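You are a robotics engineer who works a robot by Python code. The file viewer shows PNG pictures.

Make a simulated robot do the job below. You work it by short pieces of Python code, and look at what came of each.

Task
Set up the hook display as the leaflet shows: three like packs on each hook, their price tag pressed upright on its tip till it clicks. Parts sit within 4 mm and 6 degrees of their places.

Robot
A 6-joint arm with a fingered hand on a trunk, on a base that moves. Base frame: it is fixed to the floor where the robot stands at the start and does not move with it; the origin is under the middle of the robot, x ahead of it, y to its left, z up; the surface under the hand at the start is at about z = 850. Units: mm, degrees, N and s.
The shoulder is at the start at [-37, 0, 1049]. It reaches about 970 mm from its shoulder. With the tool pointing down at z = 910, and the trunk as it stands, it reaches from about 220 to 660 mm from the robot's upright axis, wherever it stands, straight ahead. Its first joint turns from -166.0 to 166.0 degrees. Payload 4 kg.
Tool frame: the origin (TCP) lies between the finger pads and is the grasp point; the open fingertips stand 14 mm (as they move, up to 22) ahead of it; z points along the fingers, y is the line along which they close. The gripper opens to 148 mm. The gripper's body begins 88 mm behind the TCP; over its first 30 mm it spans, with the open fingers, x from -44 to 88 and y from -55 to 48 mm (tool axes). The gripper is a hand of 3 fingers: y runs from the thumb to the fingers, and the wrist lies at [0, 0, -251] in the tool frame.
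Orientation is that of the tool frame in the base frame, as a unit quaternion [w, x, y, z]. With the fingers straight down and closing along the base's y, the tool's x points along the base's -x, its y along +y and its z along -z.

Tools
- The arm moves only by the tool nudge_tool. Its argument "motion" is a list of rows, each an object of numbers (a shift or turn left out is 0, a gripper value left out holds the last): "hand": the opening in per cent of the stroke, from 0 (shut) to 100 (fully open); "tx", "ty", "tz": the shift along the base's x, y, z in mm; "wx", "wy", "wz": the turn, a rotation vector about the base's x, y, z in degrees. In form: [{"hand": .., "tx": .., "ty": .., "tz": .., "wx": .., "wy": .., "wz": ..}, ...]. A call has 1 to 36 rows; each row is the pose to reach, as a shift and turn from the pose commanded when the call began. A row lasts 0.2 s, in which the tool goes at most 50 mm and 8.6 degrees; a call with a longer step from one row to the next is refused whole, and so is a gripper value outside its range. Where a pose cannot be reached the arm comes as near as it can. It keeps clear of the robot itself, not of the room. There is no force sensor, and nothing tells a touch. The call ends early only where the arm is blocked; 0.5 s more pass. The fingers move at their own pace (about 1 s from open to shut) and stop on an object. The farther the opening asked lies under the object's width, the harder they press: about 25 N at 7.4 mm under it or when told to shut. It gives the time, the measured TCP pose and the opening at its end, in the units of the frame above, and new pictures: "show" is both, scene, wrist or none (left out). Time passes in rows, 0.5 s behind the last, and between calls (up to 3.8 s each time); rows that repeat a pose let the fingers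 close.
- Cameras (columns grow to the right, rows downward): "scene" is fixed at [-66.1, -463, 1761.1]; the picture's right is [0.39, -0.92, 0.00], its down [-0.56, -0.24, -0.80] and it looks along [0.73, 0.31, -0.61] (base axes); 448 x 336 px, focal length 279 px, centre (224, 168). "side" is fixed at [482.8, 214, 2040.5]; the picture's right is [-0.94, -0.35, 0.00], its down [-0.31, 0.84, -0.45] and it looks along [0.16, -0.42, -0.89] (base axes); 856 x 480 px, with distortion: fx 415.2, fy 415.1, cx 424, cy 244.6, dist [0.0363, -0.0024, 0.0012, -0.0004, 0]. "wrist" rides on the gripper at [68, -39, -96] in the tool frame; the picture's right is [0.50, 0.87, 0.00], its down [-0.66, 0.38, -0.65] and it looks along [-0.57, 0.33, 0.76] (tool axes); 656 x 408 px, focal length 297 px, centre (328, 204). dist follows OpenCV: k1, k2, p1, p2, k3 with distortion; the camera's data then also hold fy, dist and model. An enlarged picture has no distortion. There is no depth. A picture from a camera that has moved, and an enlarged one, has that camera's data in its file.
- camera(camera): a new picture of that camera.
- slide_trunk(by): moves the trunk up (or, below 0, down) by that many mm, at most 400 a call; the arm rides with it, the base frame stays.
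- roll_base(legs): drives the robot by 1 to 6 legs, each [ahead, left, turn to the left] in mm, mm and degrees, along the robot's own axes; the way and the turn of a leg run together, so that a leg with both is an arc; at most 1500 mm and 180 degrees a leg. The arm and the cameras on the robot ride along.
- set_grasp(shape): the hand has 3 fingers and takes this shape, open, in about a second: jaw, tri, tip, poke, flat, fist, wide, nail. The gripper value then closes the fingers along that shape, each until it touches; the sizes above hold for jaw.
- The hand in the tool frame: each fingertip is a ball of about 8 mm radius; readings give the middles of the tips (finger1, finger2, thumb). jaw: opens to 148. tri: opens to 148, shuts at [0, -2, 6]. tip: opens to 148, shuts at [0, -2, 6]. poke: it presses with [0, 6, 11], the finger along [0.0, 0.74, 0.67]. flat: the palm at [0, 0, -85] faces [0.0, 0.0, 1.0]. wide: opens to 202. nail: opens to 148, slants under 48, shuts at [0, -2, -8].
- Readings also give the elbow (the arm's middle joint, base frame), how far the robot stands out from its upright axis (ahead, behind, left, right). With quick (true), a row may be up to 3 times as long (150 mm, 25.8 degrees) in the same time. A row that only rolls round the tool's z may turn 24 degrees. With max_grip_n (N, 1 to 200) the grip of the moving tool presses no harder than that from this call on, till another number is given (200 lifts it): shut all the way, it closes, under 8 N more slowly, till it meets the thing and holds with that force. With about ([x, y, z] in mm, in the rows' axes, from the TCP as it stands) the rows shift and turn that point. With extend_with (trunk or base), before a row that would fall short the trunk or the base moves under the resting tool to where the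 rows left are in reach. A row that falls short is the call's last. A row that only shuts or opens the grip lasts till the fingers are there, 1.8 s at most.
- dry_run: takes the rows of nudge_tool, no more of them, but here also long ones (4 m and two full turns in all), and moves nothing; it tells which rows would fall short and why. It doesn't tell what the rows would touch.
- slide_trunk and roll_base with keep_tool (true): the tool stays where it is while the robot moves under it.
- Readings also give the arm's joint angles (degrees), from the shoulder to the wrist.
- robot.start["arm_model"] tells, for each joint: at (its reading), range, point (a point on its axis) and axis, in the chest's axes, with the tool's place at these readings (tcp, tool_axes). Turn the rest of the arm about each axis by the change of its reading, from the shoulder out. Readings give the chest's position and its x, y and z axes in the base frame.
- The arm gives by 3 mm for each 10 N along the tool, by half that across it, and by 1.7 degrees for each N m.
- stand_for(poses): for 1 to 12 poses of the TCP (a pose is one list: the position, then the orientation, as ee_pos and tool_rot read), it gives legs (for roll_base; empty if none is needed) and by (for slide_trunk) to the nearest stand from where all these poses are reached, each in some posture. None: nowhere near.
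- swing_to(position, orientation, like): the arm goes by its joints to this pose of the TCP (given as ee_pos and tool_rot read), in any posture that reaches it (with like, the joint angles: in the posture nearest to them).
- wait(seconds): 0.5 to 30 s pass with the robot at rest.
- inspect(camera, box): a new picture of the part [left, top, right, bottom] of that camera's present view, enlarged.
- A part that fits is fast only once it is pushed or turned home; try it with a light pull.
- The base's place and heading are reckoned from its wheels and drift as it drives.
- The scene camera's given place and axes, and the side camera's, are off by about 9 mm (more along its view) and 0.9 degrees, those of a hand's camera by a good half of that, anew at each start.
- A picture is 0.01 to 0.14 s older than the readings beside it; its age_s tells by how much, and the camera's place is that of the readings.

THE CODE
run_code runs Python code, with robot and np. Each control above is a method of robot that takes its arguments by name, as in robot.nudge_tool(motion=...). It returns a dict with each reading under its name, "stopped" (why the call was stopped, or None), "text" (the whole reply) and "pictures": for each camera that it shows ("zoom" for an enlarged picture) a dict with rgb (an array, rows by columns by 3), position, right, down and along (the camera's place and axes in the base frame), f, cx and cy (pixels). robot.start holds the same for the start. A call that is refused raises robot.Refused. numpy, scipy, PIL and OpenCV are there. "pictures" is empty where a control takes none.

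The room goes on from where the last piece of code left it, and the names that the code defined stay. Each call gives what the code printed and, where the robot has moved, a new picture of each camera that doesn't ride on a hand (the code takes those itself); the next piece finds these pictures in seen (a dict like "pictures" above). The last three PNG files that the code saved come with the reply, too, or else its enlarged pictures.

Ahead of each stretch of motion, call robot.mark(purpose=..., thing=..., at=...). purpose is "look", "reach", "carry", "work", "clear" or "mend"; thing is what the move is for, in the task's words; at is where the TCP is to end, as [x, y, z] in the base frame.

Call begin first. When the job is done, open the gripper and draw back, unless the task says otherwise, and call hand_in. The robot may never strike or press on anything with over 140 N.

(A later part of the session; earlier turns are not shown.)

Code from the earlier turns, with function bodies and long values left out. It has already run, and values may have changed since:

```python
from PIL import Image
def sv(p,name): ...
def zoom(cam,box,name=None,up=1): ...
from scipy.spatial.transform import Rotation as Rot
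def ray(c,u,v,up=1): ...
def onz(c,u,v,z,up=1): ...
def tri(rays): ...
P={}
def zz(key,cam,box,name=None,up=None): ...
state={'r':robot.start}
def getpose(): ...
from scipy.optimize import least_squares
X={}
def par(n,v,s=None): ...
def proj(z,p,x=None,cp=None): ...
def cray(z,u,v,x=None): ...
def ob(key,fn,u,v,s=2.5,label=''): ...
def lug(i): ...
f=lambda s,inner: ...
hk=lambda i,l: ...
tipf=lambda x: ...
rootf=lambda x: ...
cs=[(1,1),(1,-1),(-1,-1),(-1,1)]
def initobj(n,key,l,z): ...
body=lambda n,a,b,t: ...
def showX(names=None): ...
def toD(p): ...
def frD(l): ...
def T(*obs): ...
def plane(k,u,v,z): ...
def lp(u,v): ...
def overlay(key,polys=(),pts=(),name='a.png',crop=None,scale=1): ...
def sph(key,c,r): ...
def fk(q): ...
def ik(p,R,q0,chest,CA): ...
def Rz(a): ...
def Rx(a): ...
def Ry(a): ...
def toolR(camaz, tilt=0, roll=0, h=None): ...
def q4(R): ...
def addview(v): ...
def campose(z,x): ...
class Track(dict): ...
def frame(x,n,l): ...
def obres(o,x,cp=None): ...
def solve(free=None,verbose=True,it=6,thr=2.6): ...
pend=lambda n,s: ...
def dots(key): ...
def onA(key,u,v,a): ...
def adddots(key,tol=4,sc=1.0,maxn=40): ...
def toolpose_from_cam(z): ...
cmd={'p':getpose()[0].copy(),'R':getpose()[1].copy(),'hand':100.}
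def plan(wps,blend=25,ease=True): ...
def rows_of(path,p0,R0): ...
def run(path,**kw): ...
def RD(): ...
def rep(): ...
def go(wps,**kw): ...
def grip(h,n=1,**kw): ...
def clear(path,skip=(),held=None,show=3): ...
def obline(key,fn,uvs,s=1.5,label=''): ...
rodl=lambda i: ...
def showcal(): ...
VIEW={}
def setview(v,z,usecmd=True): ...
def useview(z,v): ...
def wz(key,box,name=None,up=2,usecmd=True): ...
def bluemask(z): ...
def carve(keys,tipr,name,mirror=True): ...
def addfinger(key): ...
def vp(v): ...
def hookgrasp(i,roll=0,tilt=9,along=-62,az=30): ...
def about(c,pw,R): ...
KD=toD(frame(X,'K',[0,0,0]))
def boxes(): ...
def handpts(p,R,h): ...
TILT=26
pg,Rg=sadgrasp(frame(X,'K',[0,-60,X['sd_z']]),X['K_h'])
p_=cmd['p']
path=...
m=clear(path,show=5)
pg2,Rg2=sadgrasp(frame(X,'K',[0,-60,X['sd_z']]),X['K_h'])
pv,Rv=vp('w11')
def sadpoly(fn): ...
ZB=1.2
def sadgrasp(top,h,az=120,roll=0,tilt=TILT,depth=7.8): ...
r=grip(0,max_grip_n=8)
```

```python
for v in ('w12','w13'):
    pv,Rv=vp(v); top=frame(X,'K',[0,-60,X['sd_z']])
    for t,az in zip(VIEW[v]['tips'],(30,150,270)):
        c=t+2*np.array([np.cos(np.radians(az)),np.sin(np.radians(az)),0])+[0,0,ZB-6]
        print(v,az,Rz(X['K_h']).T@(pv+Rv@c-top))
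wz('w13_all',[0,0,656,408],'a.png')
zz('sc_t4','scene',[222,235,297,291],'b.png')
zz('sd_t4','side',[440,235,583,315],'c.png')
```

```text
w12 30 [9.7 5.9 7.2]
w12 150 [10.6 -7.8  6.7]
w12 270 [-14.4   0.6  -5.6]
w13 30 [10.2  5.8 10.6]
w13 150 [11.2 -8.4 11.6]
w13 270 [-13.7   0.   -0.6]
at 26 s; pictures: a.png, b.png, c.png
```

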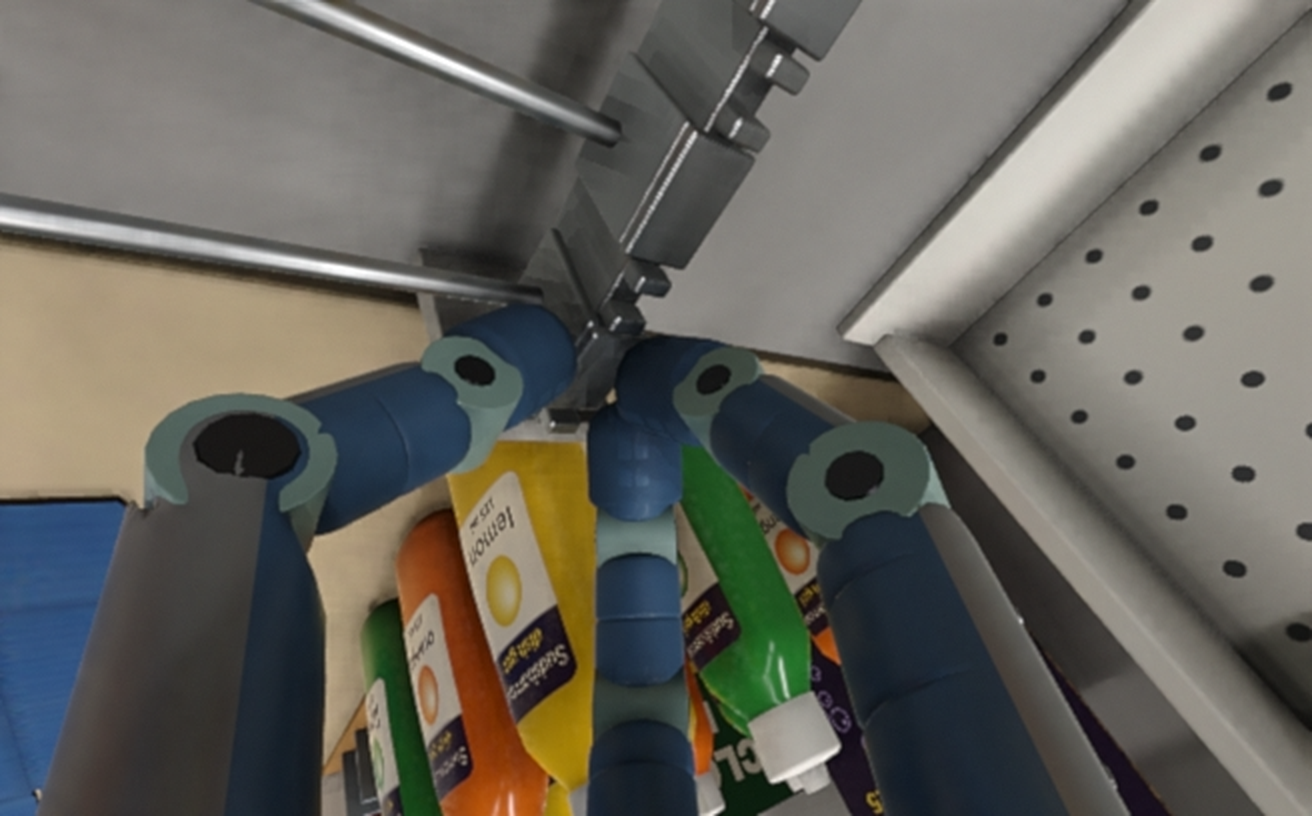

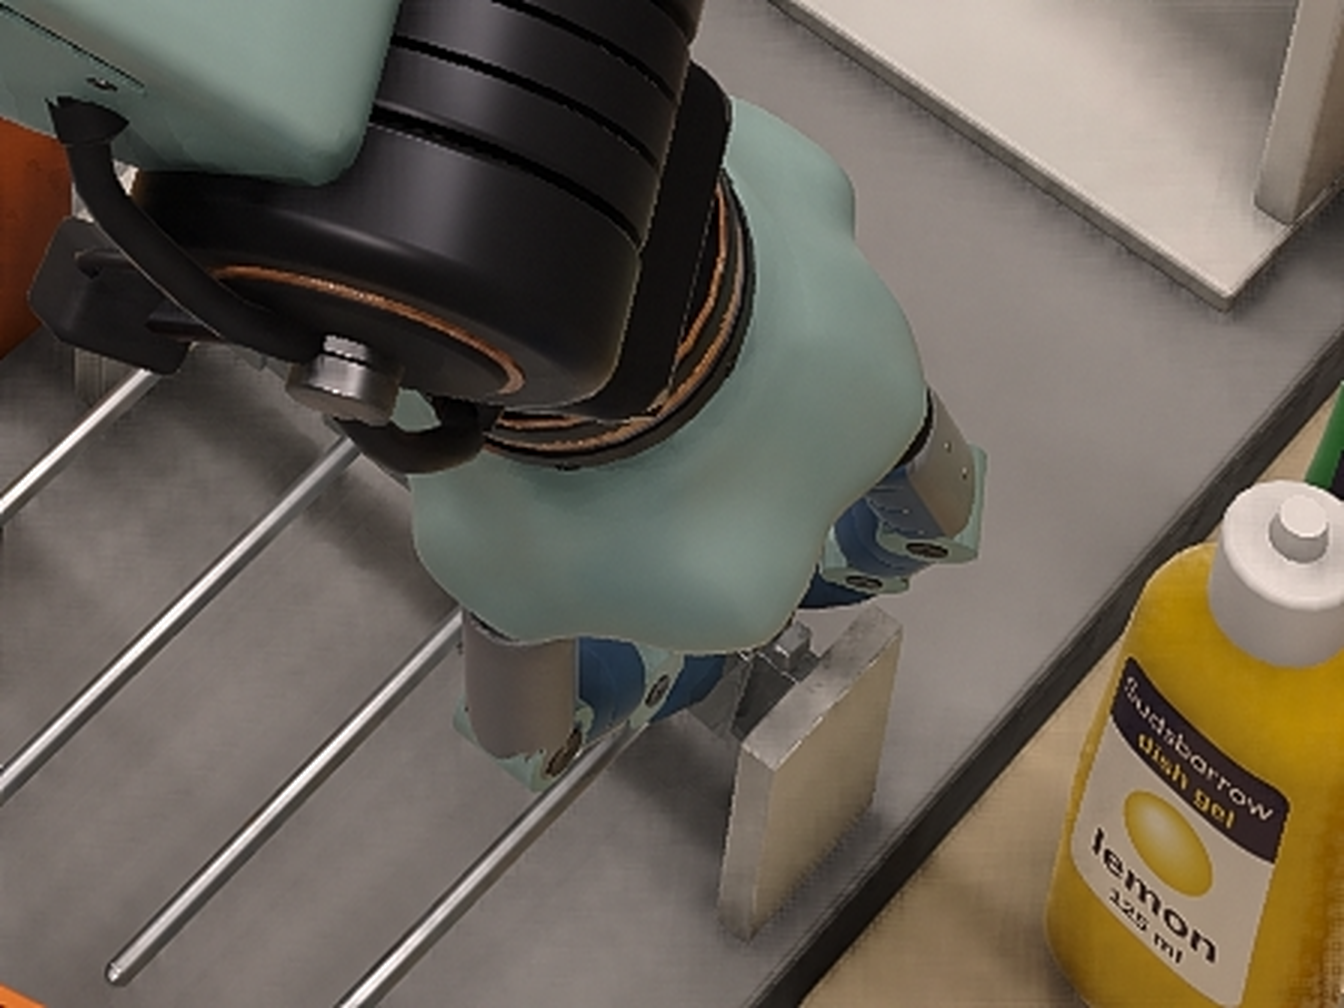

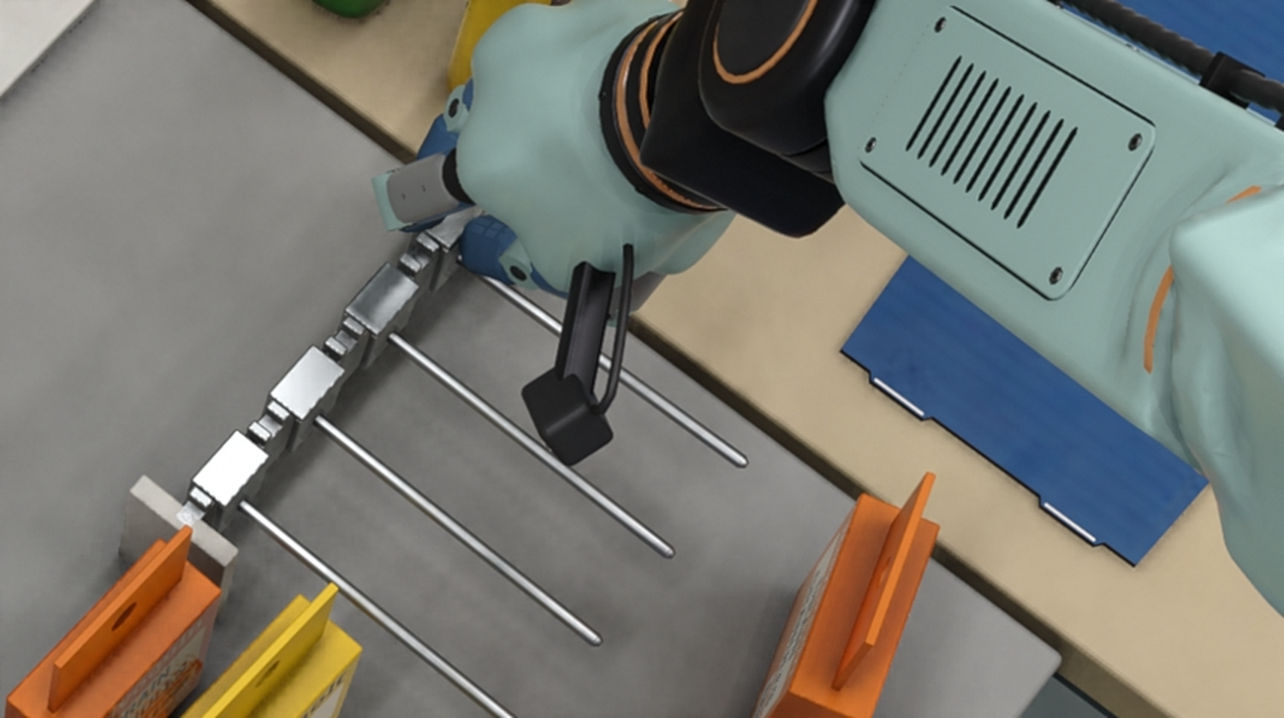

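```python
def sadgrasp(top,h,az=120,roll=0,tilt=TILT,depth=9.0):
    R=toolR(az,tilt,roll,h); Rh=Rz(h); ea=Rh@Ry(-tilt)@Rx(roll)@[1,0,0.]
    front=top+Rh@[-14.6,0,-depth]
    return front+ea*23.5-R[:,2]*ZB,R
pg,Rg=sadgrasp(frame(X,'K',[0,-59.5,X['sd_z']]),X['K_h']); print(RD().T@(pg-VIEW['w12']['cmdp']))
robot.mark(purpose='mend',thing='hook',at=list(map(float,pg)))
p_=VIEW['w12']['cmdp']
run([(p_+[0,0,2],Rg,0.),(p_,Rg,0.),(p_,Rg,25.),((p_+pg)/2,Rg,25.),(pg,Rg,25.)])
r=grip(0,max_grip_n=10)
wz('w14_z',[250,120,410,250],'a.png'); wz('w14_all',[0,0,656,408])
def balls(v,top,h):
    pv,Rv=vp(v)
    for t,az in zip(VIEW[v]['tips'],(30,150,270)):
        c=t+2*np.array([np.cos(np.radians(az)),np.sin(np.radians(az)),0])+[0,0,ZB-6]
        print(v,az,Rz(h).T@(pv+Rv@c-top),end='; ')
    print()
balls('w14',frame(X,'K',[0,-60,X['sd_z']]),X['K_h'])
robot.mark(purpose='carry',thing='hook',at=list(map(float,frD([9,-180,266]))))
go([dict(p=cmd['p']+[0,0,8],v=4)],ease=False)
wz('w15_z',[250,120,410,250],'b.png')
```

```text
[-3.5  0.2 -3.6]
t 28.2 D [-184.3 -239.4   65.5] err [0.1 0.2 1. ] rot [-0.2  0.3  0. ] gap 37.7 [[22.4, 13.8, 5.4], [-22.6, 12.7, 6.3], [0.3, -26.4, 4.9]] q [32.1, 13.8, 0.0, 115.8, 45.7, 25.9, -69.8]
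t 29.7 D [-183.8 -239.7   65.5] err [ 0.7 -0.1  1. ] rot [-0.2  0.3  0. ] gap 15.0 [[7.1, 4.6, 7.3], [-7.9, 4.9, 6.5], [0.4, -24.3, 5.8]] q [32.1, 13.9, 0.0, 115.8, 45.9, 25.9, -70.0]
w14 30 [12.5  9.5  3.3]; w14 150 [12.4 -9.   4.2]; w14 270 [-16.9   1.1  -9.3]; 
t 30.6 D [-185.5 -239.7   72.1] err [-1.  -0.1 -0.4] rot [-0.2  0.3  0. ] gap 15.9 [[4.8, 2.8, 5.1], [-7.4, 3.5, 5.3], [-0.2, -20.5, 5.2]] q [32.2, 13.0, 0.0, 115.6, 44.4, 26.7, -68.4]
at 31 s; pictures: scene, side, a.png, b.png
```

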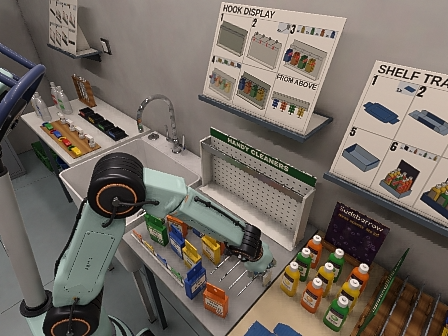

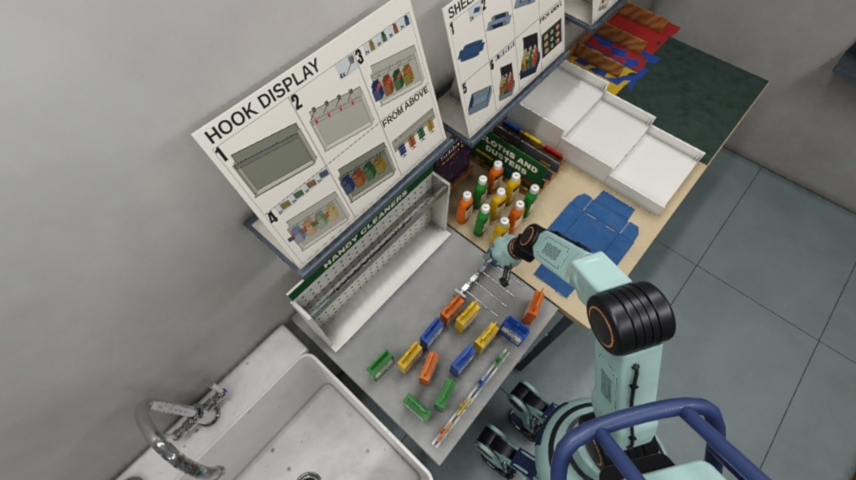

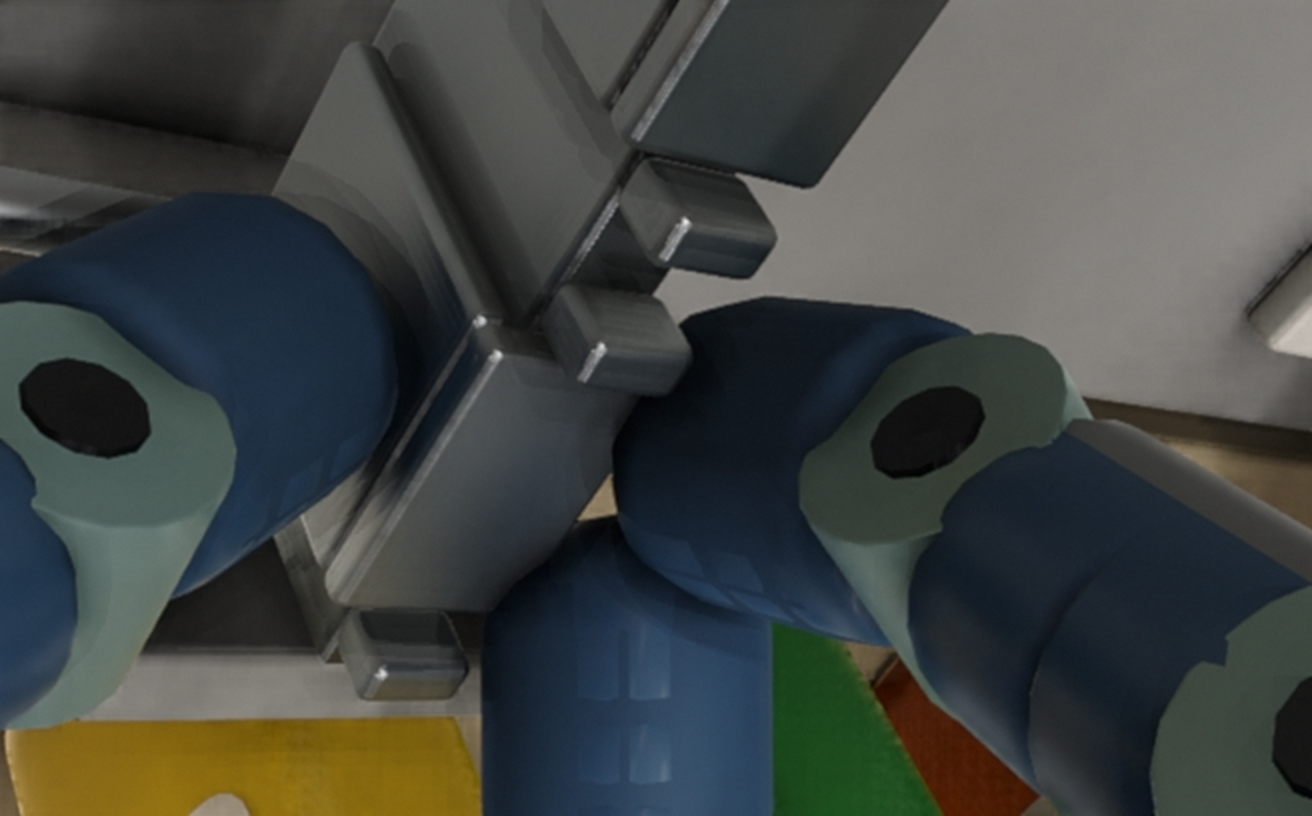

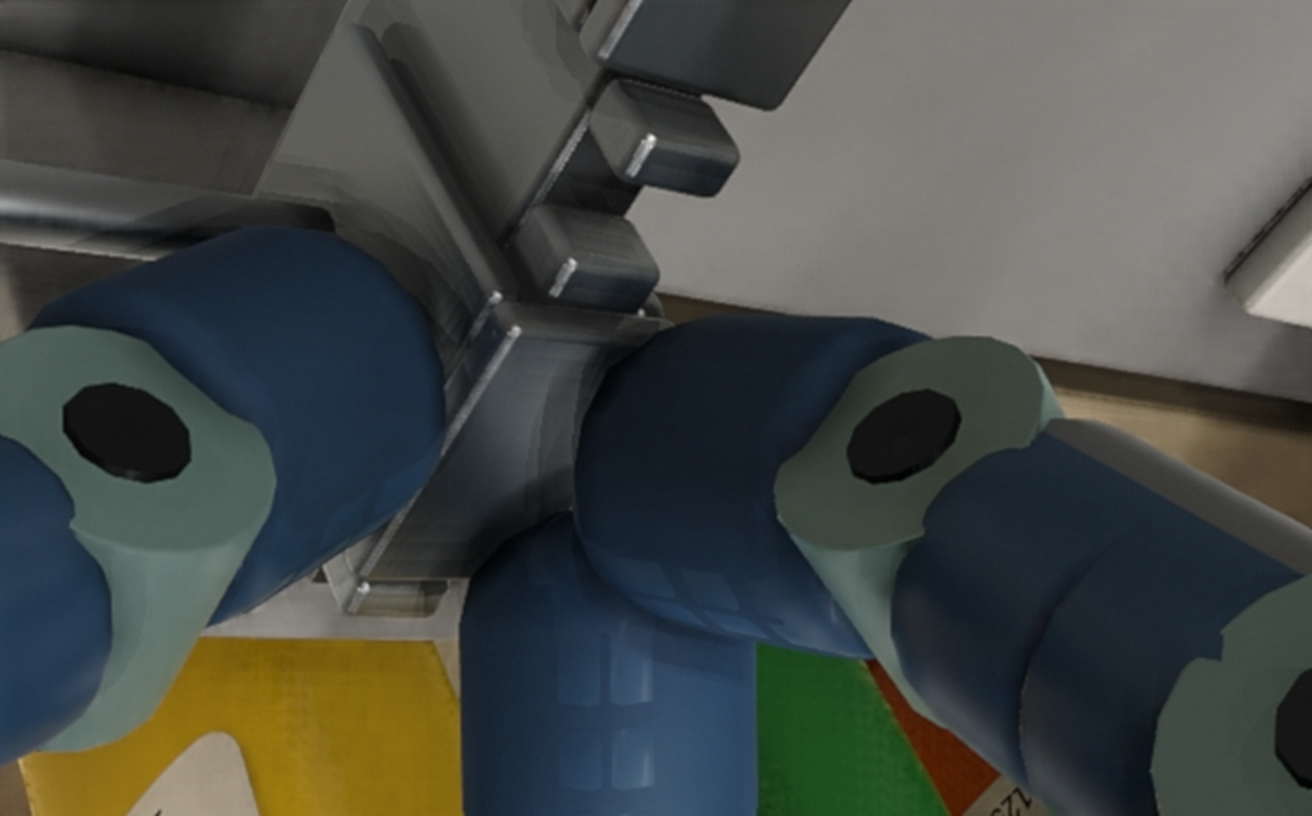

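```python
def fitpose(obs,p0,R0,st=5,sr=8,verbose=True):
    """obs: (key, local point(s), uv, sigma, kind)"""
    cps={k:campose(P[k],X) for k in {o[0] for o in obs}}
    def res(v):
        R=Rot.from_rotvec(np.radians(v[3:])).as_matrix()@R0; p=p0+v[:3]; r=[]
        for k,l,uv,s in obs:
            l=np.array(l,float); q=proj(P[k],p+l@R.T,cp=cps[k])
            if l.ndim==2: d=q[1]-q[0]; n=np.array([-d[1],d[0]])/np.linalg.norm(d); r.extend(np.atleast_1d((np.array(uv)-q[0])@n/s))
            else: r.extend((q-uv)/s)
        return np.r_[r,v[:3]/st,v[3:]/sr]
    o=least_squares(res,np.zeros(6)); v=o.x; sd=np.sqrt(np.diag(np.linalg.inv(o.jac.T@o.jac)))
    if verbose: print('res',o.fun[:-6],'sd',sd)
    return p0+v[:3],Rot.from_rotvec(np.radians(v[3:])).as_matrix()@R0
def ang(R): return np.degrees(Rot.from_matrix(RD().T@R).as_rotvec())
top=frame(X,'K',[0,-60,X['sd_z']]); Rk=Rz(X['K_h'])
FL=[-6.6,11.5,0];FR=[-6.6,-11.5,0];BL=[6.9,11.5,0];PBL=[-6.6,11.8,-30.];ROD=[[-6.9,0,-21],[-120.6,0,-21]];TIP=[-120.6,0,-21]
wz('w15_all',[0,0,656,408],'a.png'); zz('sd_t5','side',[440,235,583,315],'b.png')
for k,fl,fr,pb in [('w11_z',(431,314),(285,560),(308,2)),('w14_z',(495,358),(340,603),(355,43)),('w15_z',(513,333),(365,578),(360,27))]:
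    p,R=fitpose([(k,FL,fl,3),(k,FR,fr,4),(k,PBL,pb,5)],top,Rk); print(k,RD().T@(p-top),ang(R))
pv,Rv=vp('w15')
for t,az in zip(VIEW['w15']['tips'],(30,150,270)):
    c=t+2*np.array([np.cos(np.radians(az)),np.sin(np.radians(az)),0])+[0,0,ZB-6]; print(R.T@(pv+Rv@c-p))
```

```text
res [ 0.  0. -0. -0. -0.  0.] sd [0.4 1.  1.  0.8 0.8 0.9]
w11_z [-0.   0.7 -0.3] [ 1.6 -2.   1.2]
res [ 0.  0. -0. -0. -0.  0.] sd [0.5 1.1 1.  0.8 0.8 1. ]
w14_z [-0.6  0.6  0.1] [ 0.8 -1.1  0.6]
res [ 0.   0.  -0.  -0.1 -0.   0.1] sd [0.5 1.1 1.  0.8 0.9 1. ]
w15_z [1.1 0.3 4.8] [0.4 0.7 1.5]
[8.1 6.2 7. ]
[ 8.4 -9.4  7.3]
[-15.5  -0.   -4.8]
at 31 s; pictures: a.png, b.png
```

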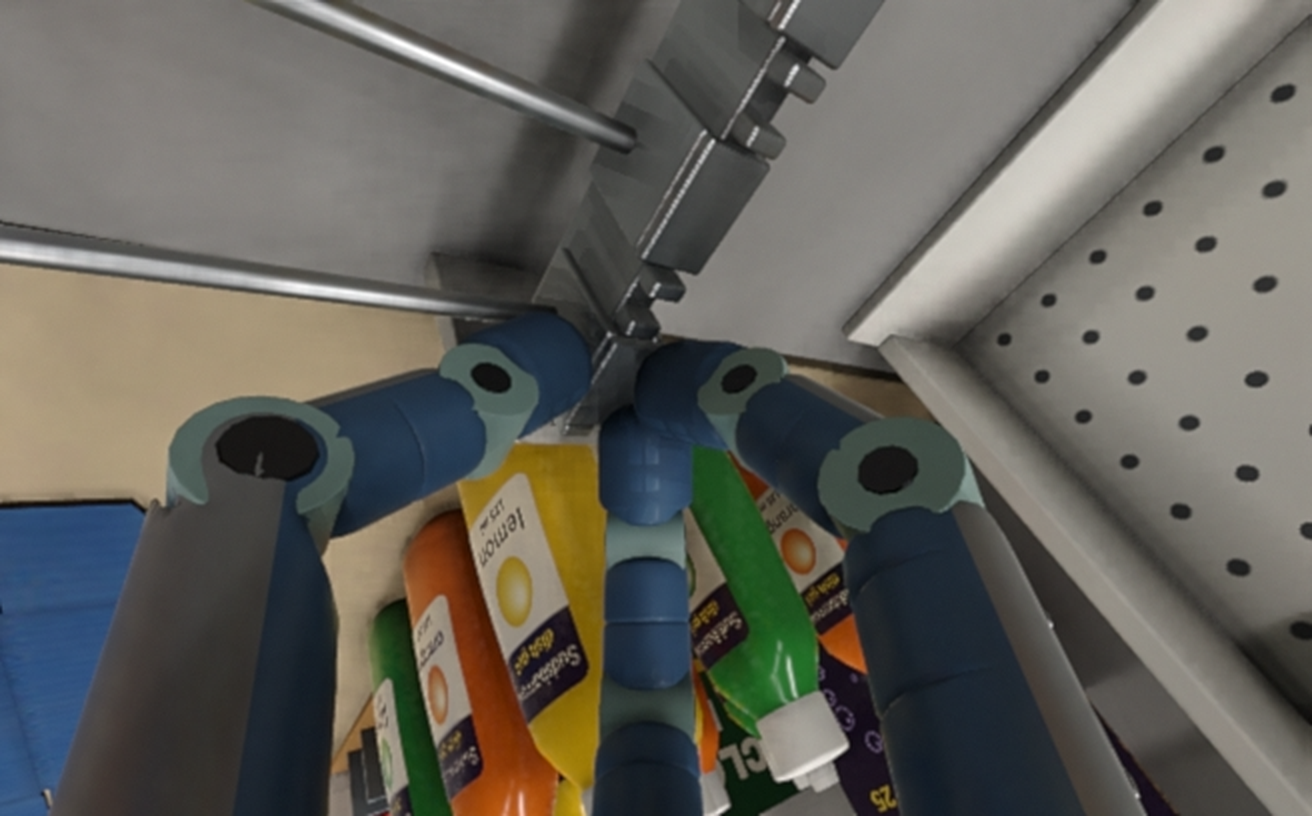

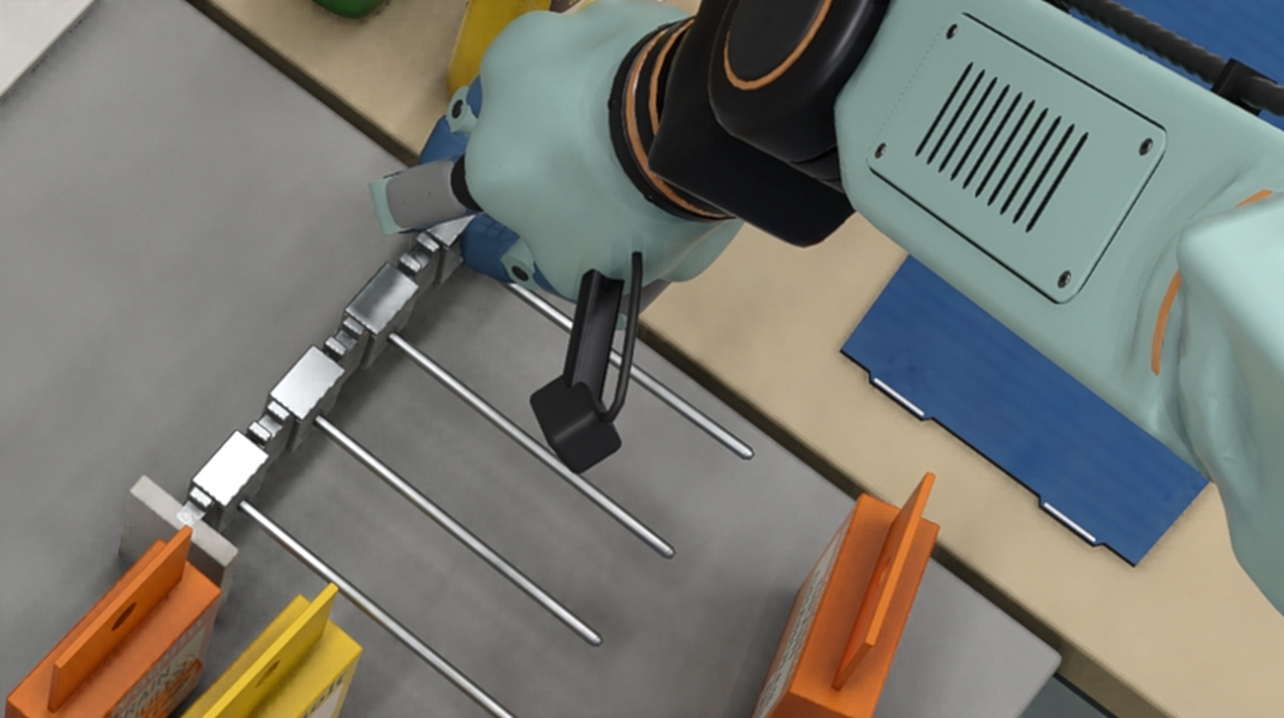

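```python
go([dict(p=cmd['p']+[0,0,6],v=3)],ease=False)
wz('w16_z',[250,120,410,250],'a.png')
```

```text
t 31.6 D [-183.9 -240.7   78.9] err [ 0.5 -1.1  0.4] rot [-0.2  0.3  0. ] gap 13.9 [[4.8, 2.8, 5.1], [-7.4, 3.5, 5.3], [-0.2, -20.5, 5.2]] q [32.3, 12.5, 0.0, 115.1, 43.1, 27.5, -67.1]
at 32 s; pictures: scene, side, a.png
```

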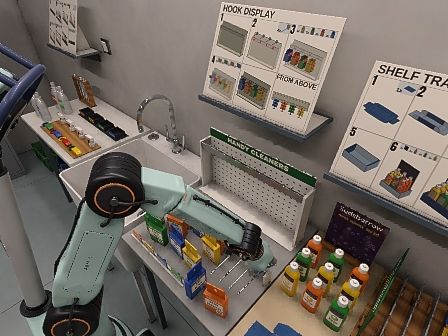

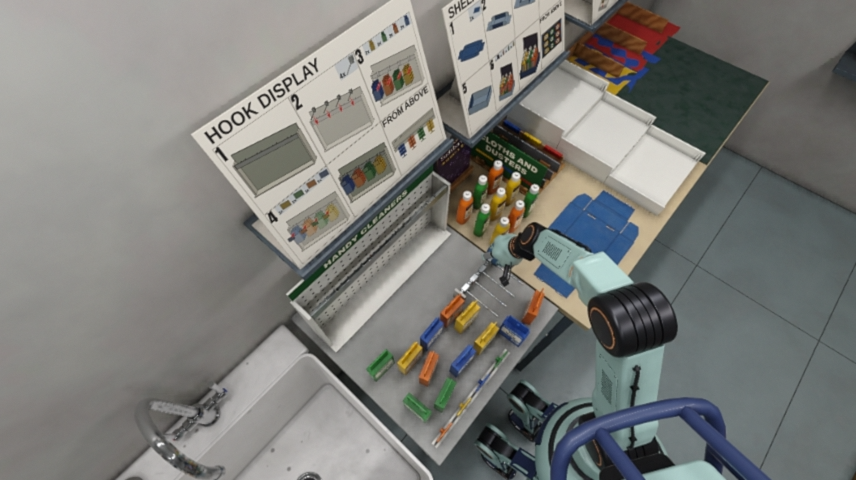

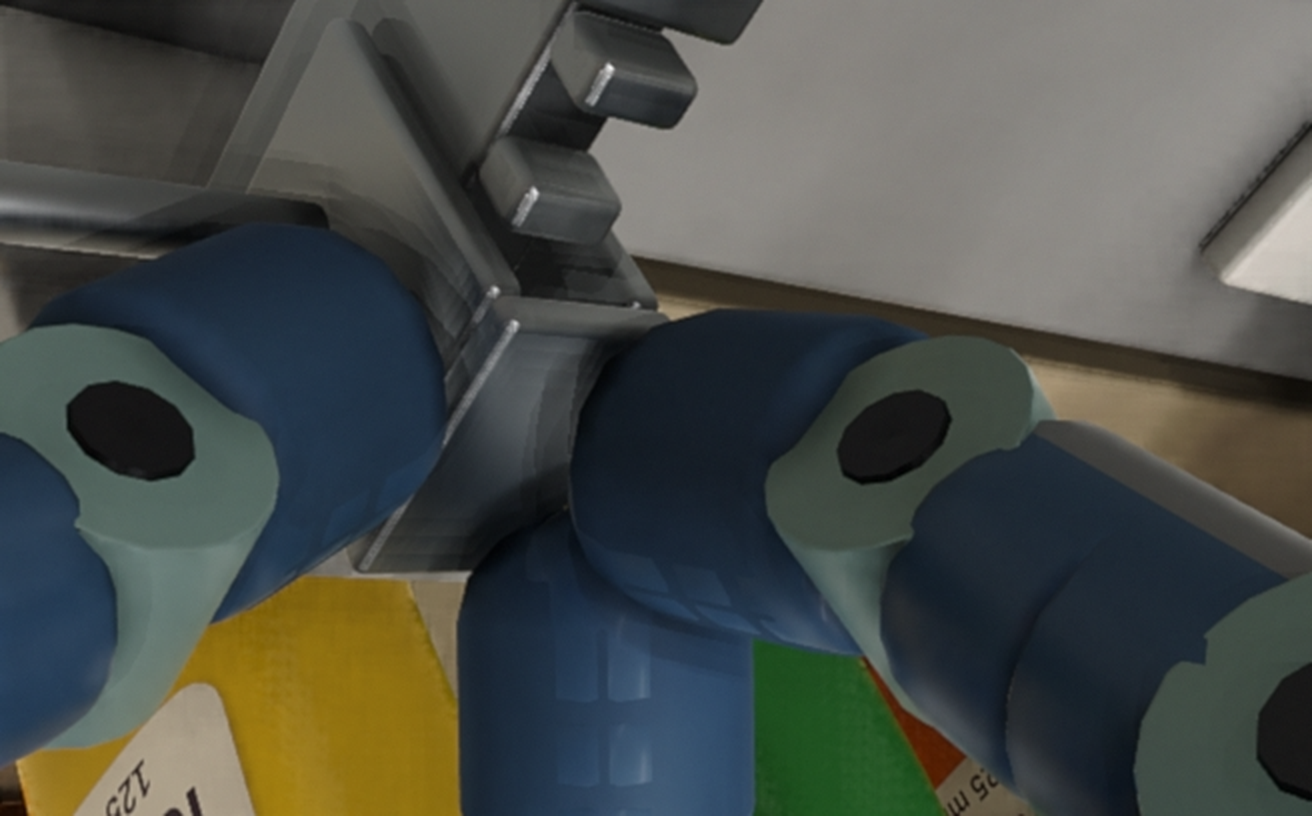

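```python
r=robot.wait(seconds=2); state['r']=r; rep()
wz('w17_z',[250,120,410,250])
def pair(k1,k2,crop,name):
    a=P[k1]['rgb'].mean(2);b=P[k2]['rgb'].mean(2); im=np.clip(np.dstack([a,b,b])*2,0,255).astype('u1'); Image.fromarray(im).resize((1312,816),Image.LANCZOS).crop(crop).save(name)
pair('w16_z','w17_z',(150,0,1050,700),'a.png')
```

```text
t 33.6 D [-184.  -240.9   78.9] err [ 0.5 -1.3  0.4] rot [-0.2  0.3  0. ] gap 13.9 [[4.8, 2.8, 5.1], [-7.4, 3.5, 5.3], [-0.2, -20.5, 5.2]] q [32.4, 12.5, 0.0, 115.2, 43.2, 27.4, -67.1]
at 34 s; pictures: scene, side, a.png
```

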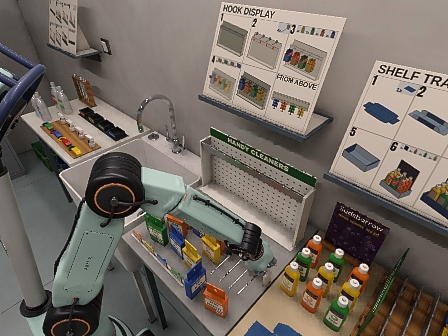

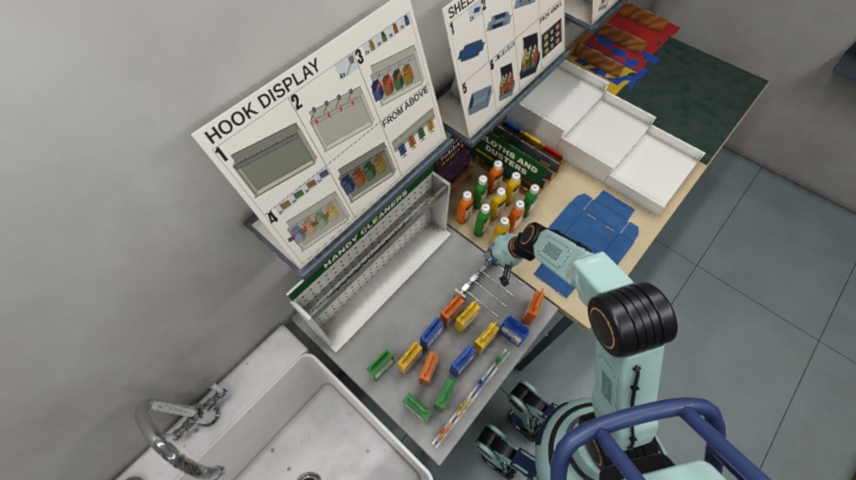

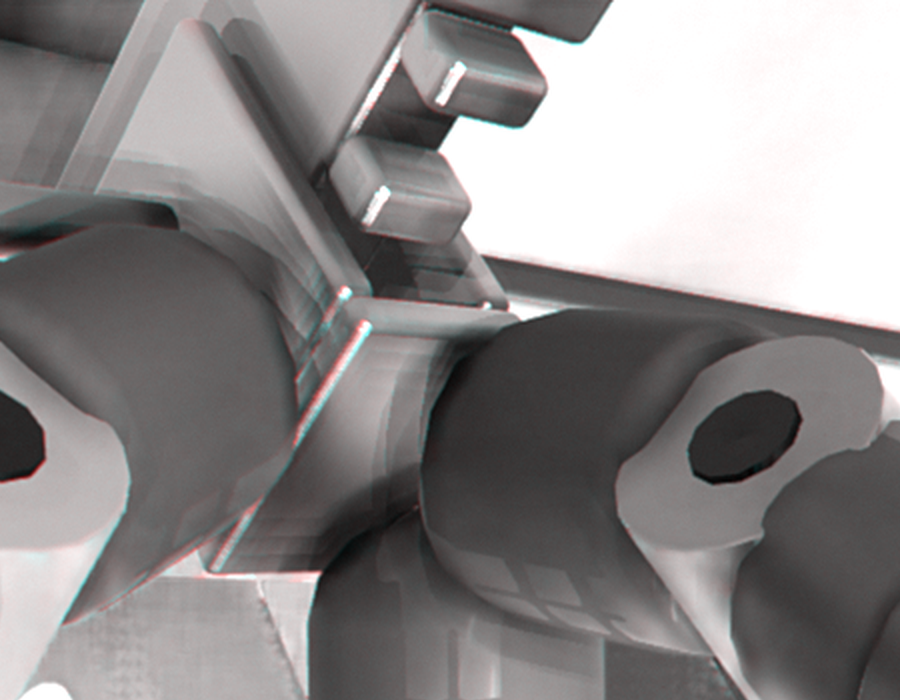

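```python
go([dict(p=cmd['p']+[0,0,10],v=3),dict(p=cmd['p']+[0,0,30],v=8)],ease=False)
wz('w18_z',[250,120,410,250],'a.png'); wz('w18_all',[0,0,656,408],'b.png'); zz('sd_t6','side',[440,225,583,305],'c.png')
```

```text
t 35.4 D [-184.7 -238.6  108.3] err [-0.3  1.  -0.2] rot [-0.2  0.3  0. ] gap 13.9 [[4.8, 2.8, 5.1], [-7.4, 3.5, 5.3], [-0.2, -20.5, 5.2]] q [32.7, 9.6, 0.0, 113.4, 38.0, 31.1, -61.4]
at 35 s; pictures: scene, side, a.png, b.png, c.png
```

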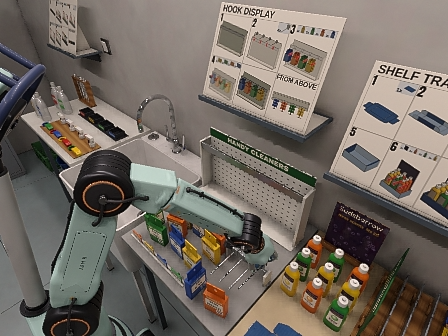

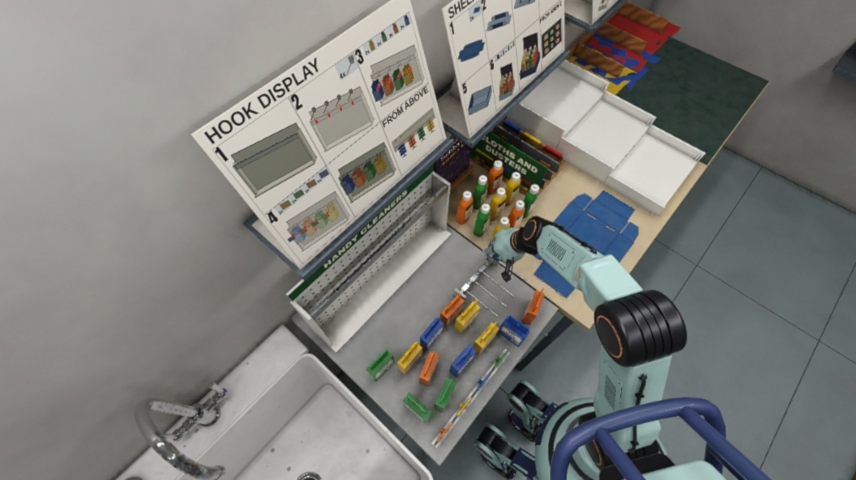

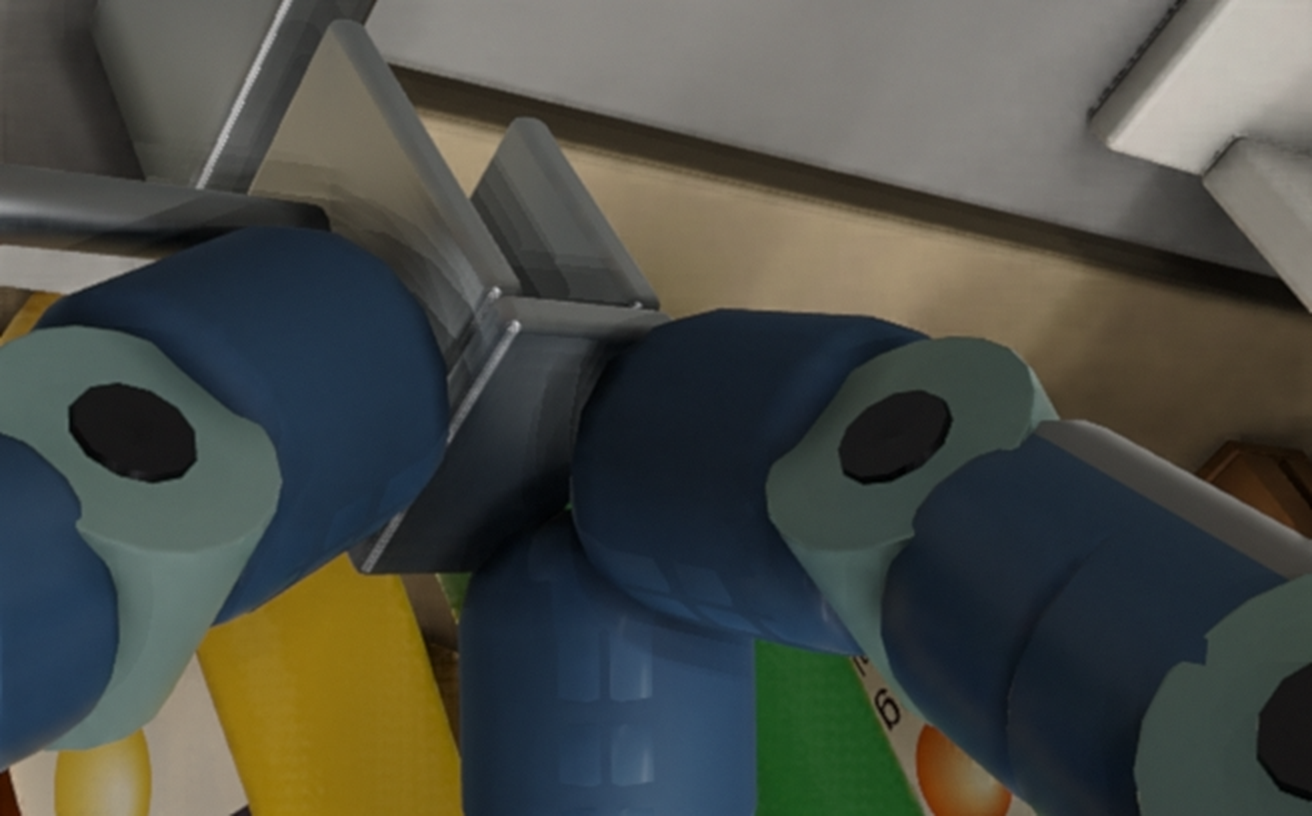

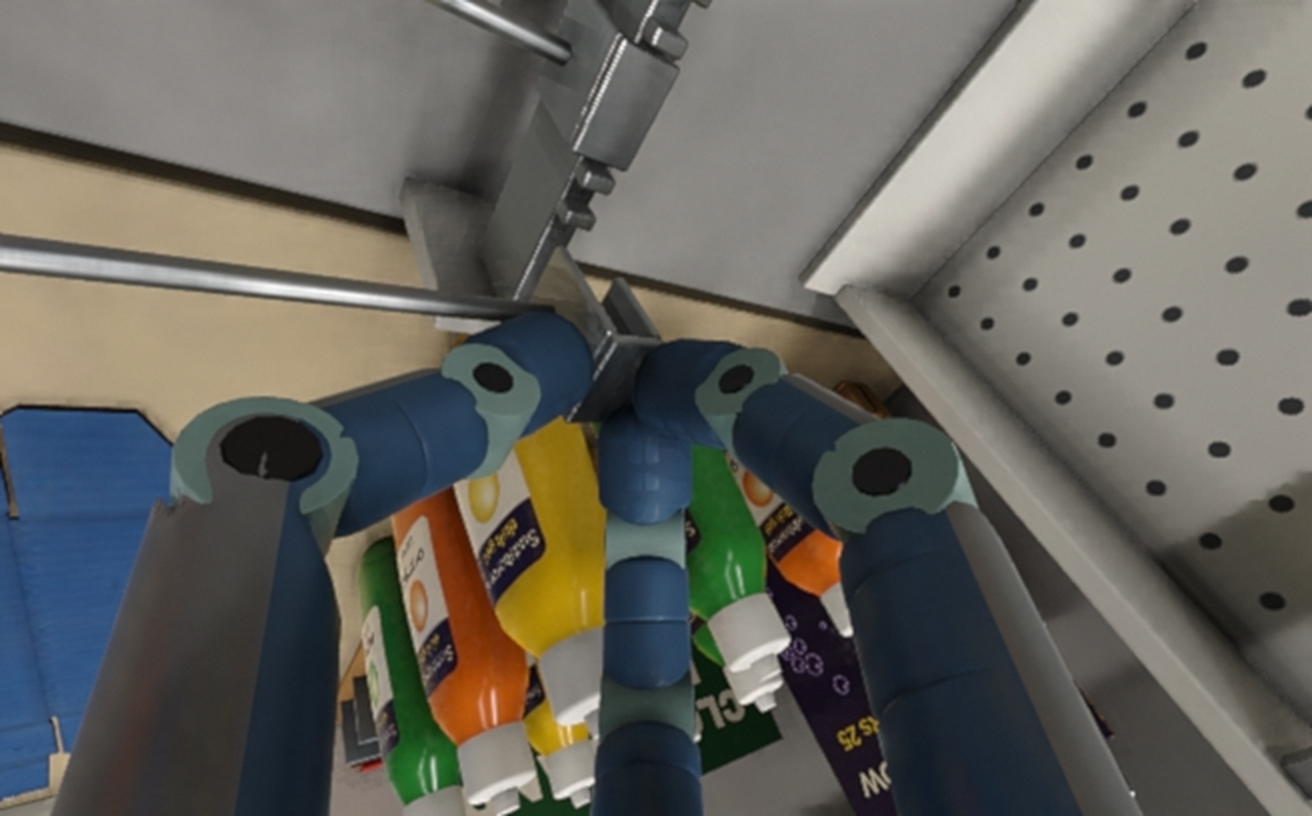

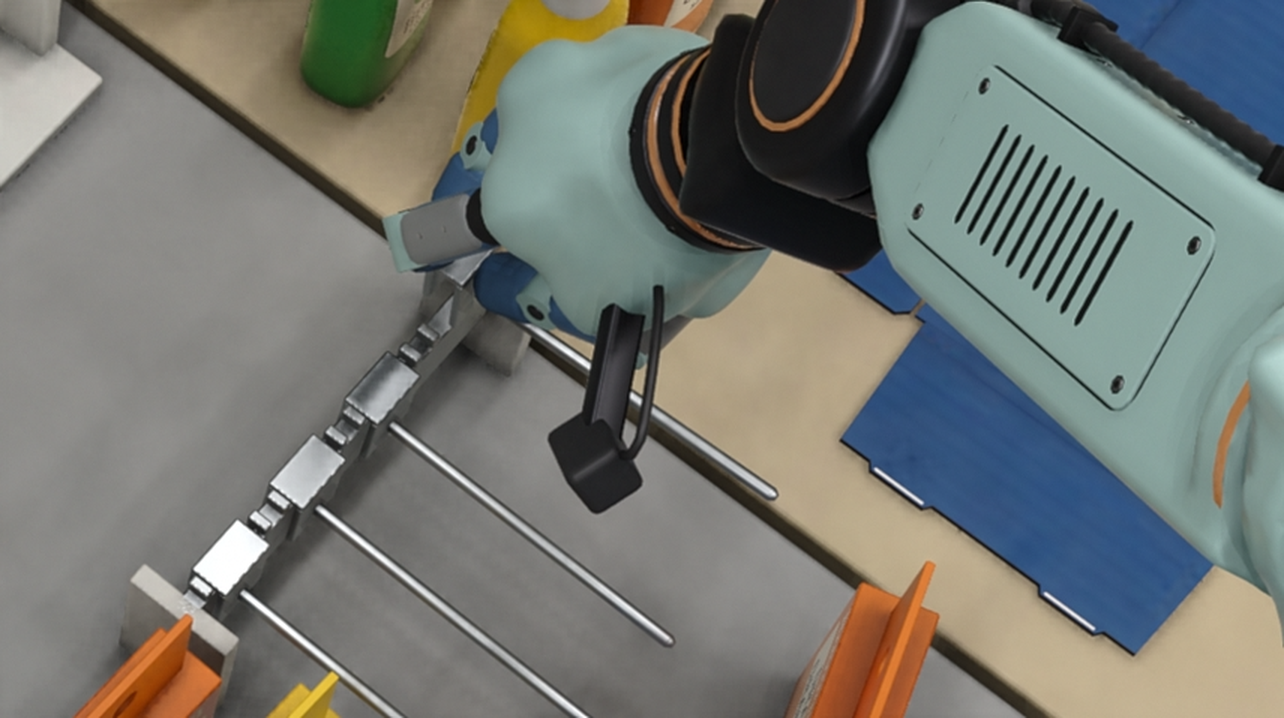

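```python
top=frame(X,'K',[0,-60,X['sd_z']+42])
obsH=[('w18_z',FL,(513,326),3),('w18_z',FR,(367,569),4),('w18_z',PBL,(340,19),6),('w18_all',ROD,[(1,255),(450,303)],1.5),('sd_t6',TIP,(772,493),3)]
p,R=fitpose(obsH,top,Rk); print(RD().T@(p-top),ang(R))
pv,Rv=vp('w18'); HH=(Rv.T@(p-pv),Rv.T@R); print('in hand',HH[0])
def loc(k,u,v,p,R,ax,val):
    o,d=cray(k,u,v); o=R.T@(o-p); d=R.T@d; return o+d*(val-o[ax])/d[ax]
for uv in [(333,22),(362,24),(518,288),(490,290),(515,122),(542,121),(660,303),(630,300),(668,318)]: print(uv,loc('w18_z',*uv,p,R,1,11.9))
print(toD(T(('sc_shelf',76,352),('sd_shelf',455,718))[0]),toD(T(('sc_shelf',76,317),('sd_shelf',446,706))[0]), toD(T(('sc_shelf',1024,702),('sd_shelf',1128,89))[0]))
o,d=cray('sc_shelf',76,352); print(onA('sc_shelf',76,352,-31),onA('sc_shelf',1012,744,-31))
for k,uv in [('w1_barR',(116,288)),('w1_barL',(943,457)),('w1_barR',(198,162)),('sc_barL',(108,258)),('sc_barR',(955,757))]: print(onA(k,*uv,-3.8))
```

```text
res [ 0.1 -0.3 -0.6  0.1  0.7 -0.1  0.1  0.4 -0.1  0. ] sd [0.4 0.9 0.9 0.7 0.8 0.7]
[ 1.6  1.1 -2. ] [0.3 3.3 1.3]
in hand [ 0.2 -6.7  4. ]
(333, 22) [ -7.9  11.9 -29.1]
(362, 24) [ -5.4  11.9 -29.6]
(518, 288) [-5.  11.9 -3. ]
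(490, 290) [-7.3 11.9 -2.6]
(515, 122) [  3.4  11.9 -20.8]
(542, 121) [  6.1  11.9 -21.5]
(660, 303) [ 6.5 11.9 -2.9]
(630, 300) [ 4.  11.9 -2.9]
(668, 318) [ 6.4 11.9 -1.4]
[-30.3 217.  470.1] [-30.  217.1 484.5] [ -30.4 -218.5  485. ]
[-31.  217.8 469.4] [ -31.  -218.   470.2]
[  -3.8 -243.7  260.8]
[ -3.8 242.8 259.9]
[  -3.8 -244.1  231. ]
[ -3.8 243.2 259.9]
[  -3.8 -243.7  260.4]
at 35 s; pictures: none, as the robot has not moved
```

```python
BARZ=260.2
def tool_for(HH,p,R):
    Rt=R@HH[1].T; return p-Rt@HH[0],Rt
def seatpose(b,da=0,dz=0,pitch=0): return frD([0.6+da,b,BARZ+3+dz]),RD()@Ry(pitch)
def heldhook(HH):
    l=np.array([[-6.5,s*10,z] for s in (1,-1) for z in (-2,-27)]+[[5,s*10,-19] for s in (1,-1)]+[[a,0,-21] for a in np.arange(-120,-8,10)],float)
    return HH[0]+l@HH[1].T,np.full(len(l),2.)
pa,Ra=tool_for(HH,*seatpose(-180,-8,33))
path=plan([dict(p=cmd['p']+RD()@[5,15,90],v=35),dict(p=pa+RD()@[-55,0,5],R=Ra,v=42),dict(p=pa,v=25)],blend=50)
m=clear(path,held=heldhook(HH),show=5); print(toD(pa))
if m>3:
    run(path)
    wz('w19_z',[230,60,470,250],'a.png'); wz('w19_all',[0,0,656,408],'b.png')
```

```text
rows 10 clear [('shelf', (-6.6, 9, 48)), ('bar', (11.9, 9, 56)), ('leaf', (29.7, 9, 48)), ('postR', (33.0, 0, 56)), ('cap', (39.9, 0, 27))]
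[  -3.5 -180.2  303. ]
at 35 s; pictures: none, as the robot has not moved
```

```python
_boxes=boxes
def boxes():
    return [b for b in _boxes() if b[0]!='shelf']+[('shelf',frD([60,0,477]),X['D_h'],[90.6,219,8.5])]
pa,Ra=tool_for(HH,*seatpose(-180,-9,31))
path=plan([dict(p=cmd['p']+RD()@[5,15,90],v=35),dict(p=pa+RD()@[-55,0,3],R=Ra,v=42),dict(p=pa,v=22)],blend=50)
m=clear(path,held=heldhook(HH),show=5); print(toD(pa))
for da,dz in [(-3,25),(1,22),(1,15),(0,0)]: p_,R_=tool_for(HH,*seatpose(-180,da,dz)); clear([(p_,R_,5)],show=2)
if m>3:
    run(path)
    wz('w19_z',[230,60,470,250],'a.png'); wz('w19_all',[0,0,656,408],'b.png')
```

```text
rows 10 clear [('shelf', (9.5, 9, 48)), ('bar', (11.3, 9, 56)), ('leaf', (31.8, 9, 48)), ('postR', (33.5, 0, 56)), ('cap', (40.3, 0, 27))]
[  -4.5 -180.2  301. ]
rows 1 clear [('shelf', (11.0, 0, 48)), ('bar', (21.6, 0, 32))]
rows 1 clear [('shelf', (11.7, 0, 48)), ('bar', (18.0, 0, 32))]
rows 1 clear [('bar', (11.1, 0, 32)), ('shelf', (18.0, 0, 48))]
rows 1 clear [('bar', (-2.9, 0, 32)), ('shelf', (26.2, 0, 49))]
t 37.9 D [  -3.4 -178.7  300.2] err [ 1.1  1.6 -0.7] rot [-0.   0.1  0.2] gap 13.9 [[4.8, 2.8, 5.1], [-7.4, 3.5, 5.3], [0.6, -19.8, 5.2]] q [18.1, 20.1, 0.0, 63.0, 12.3, 59.3, -20.0]
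at 38 s; pictures: scene, side, a.png, b.png
```

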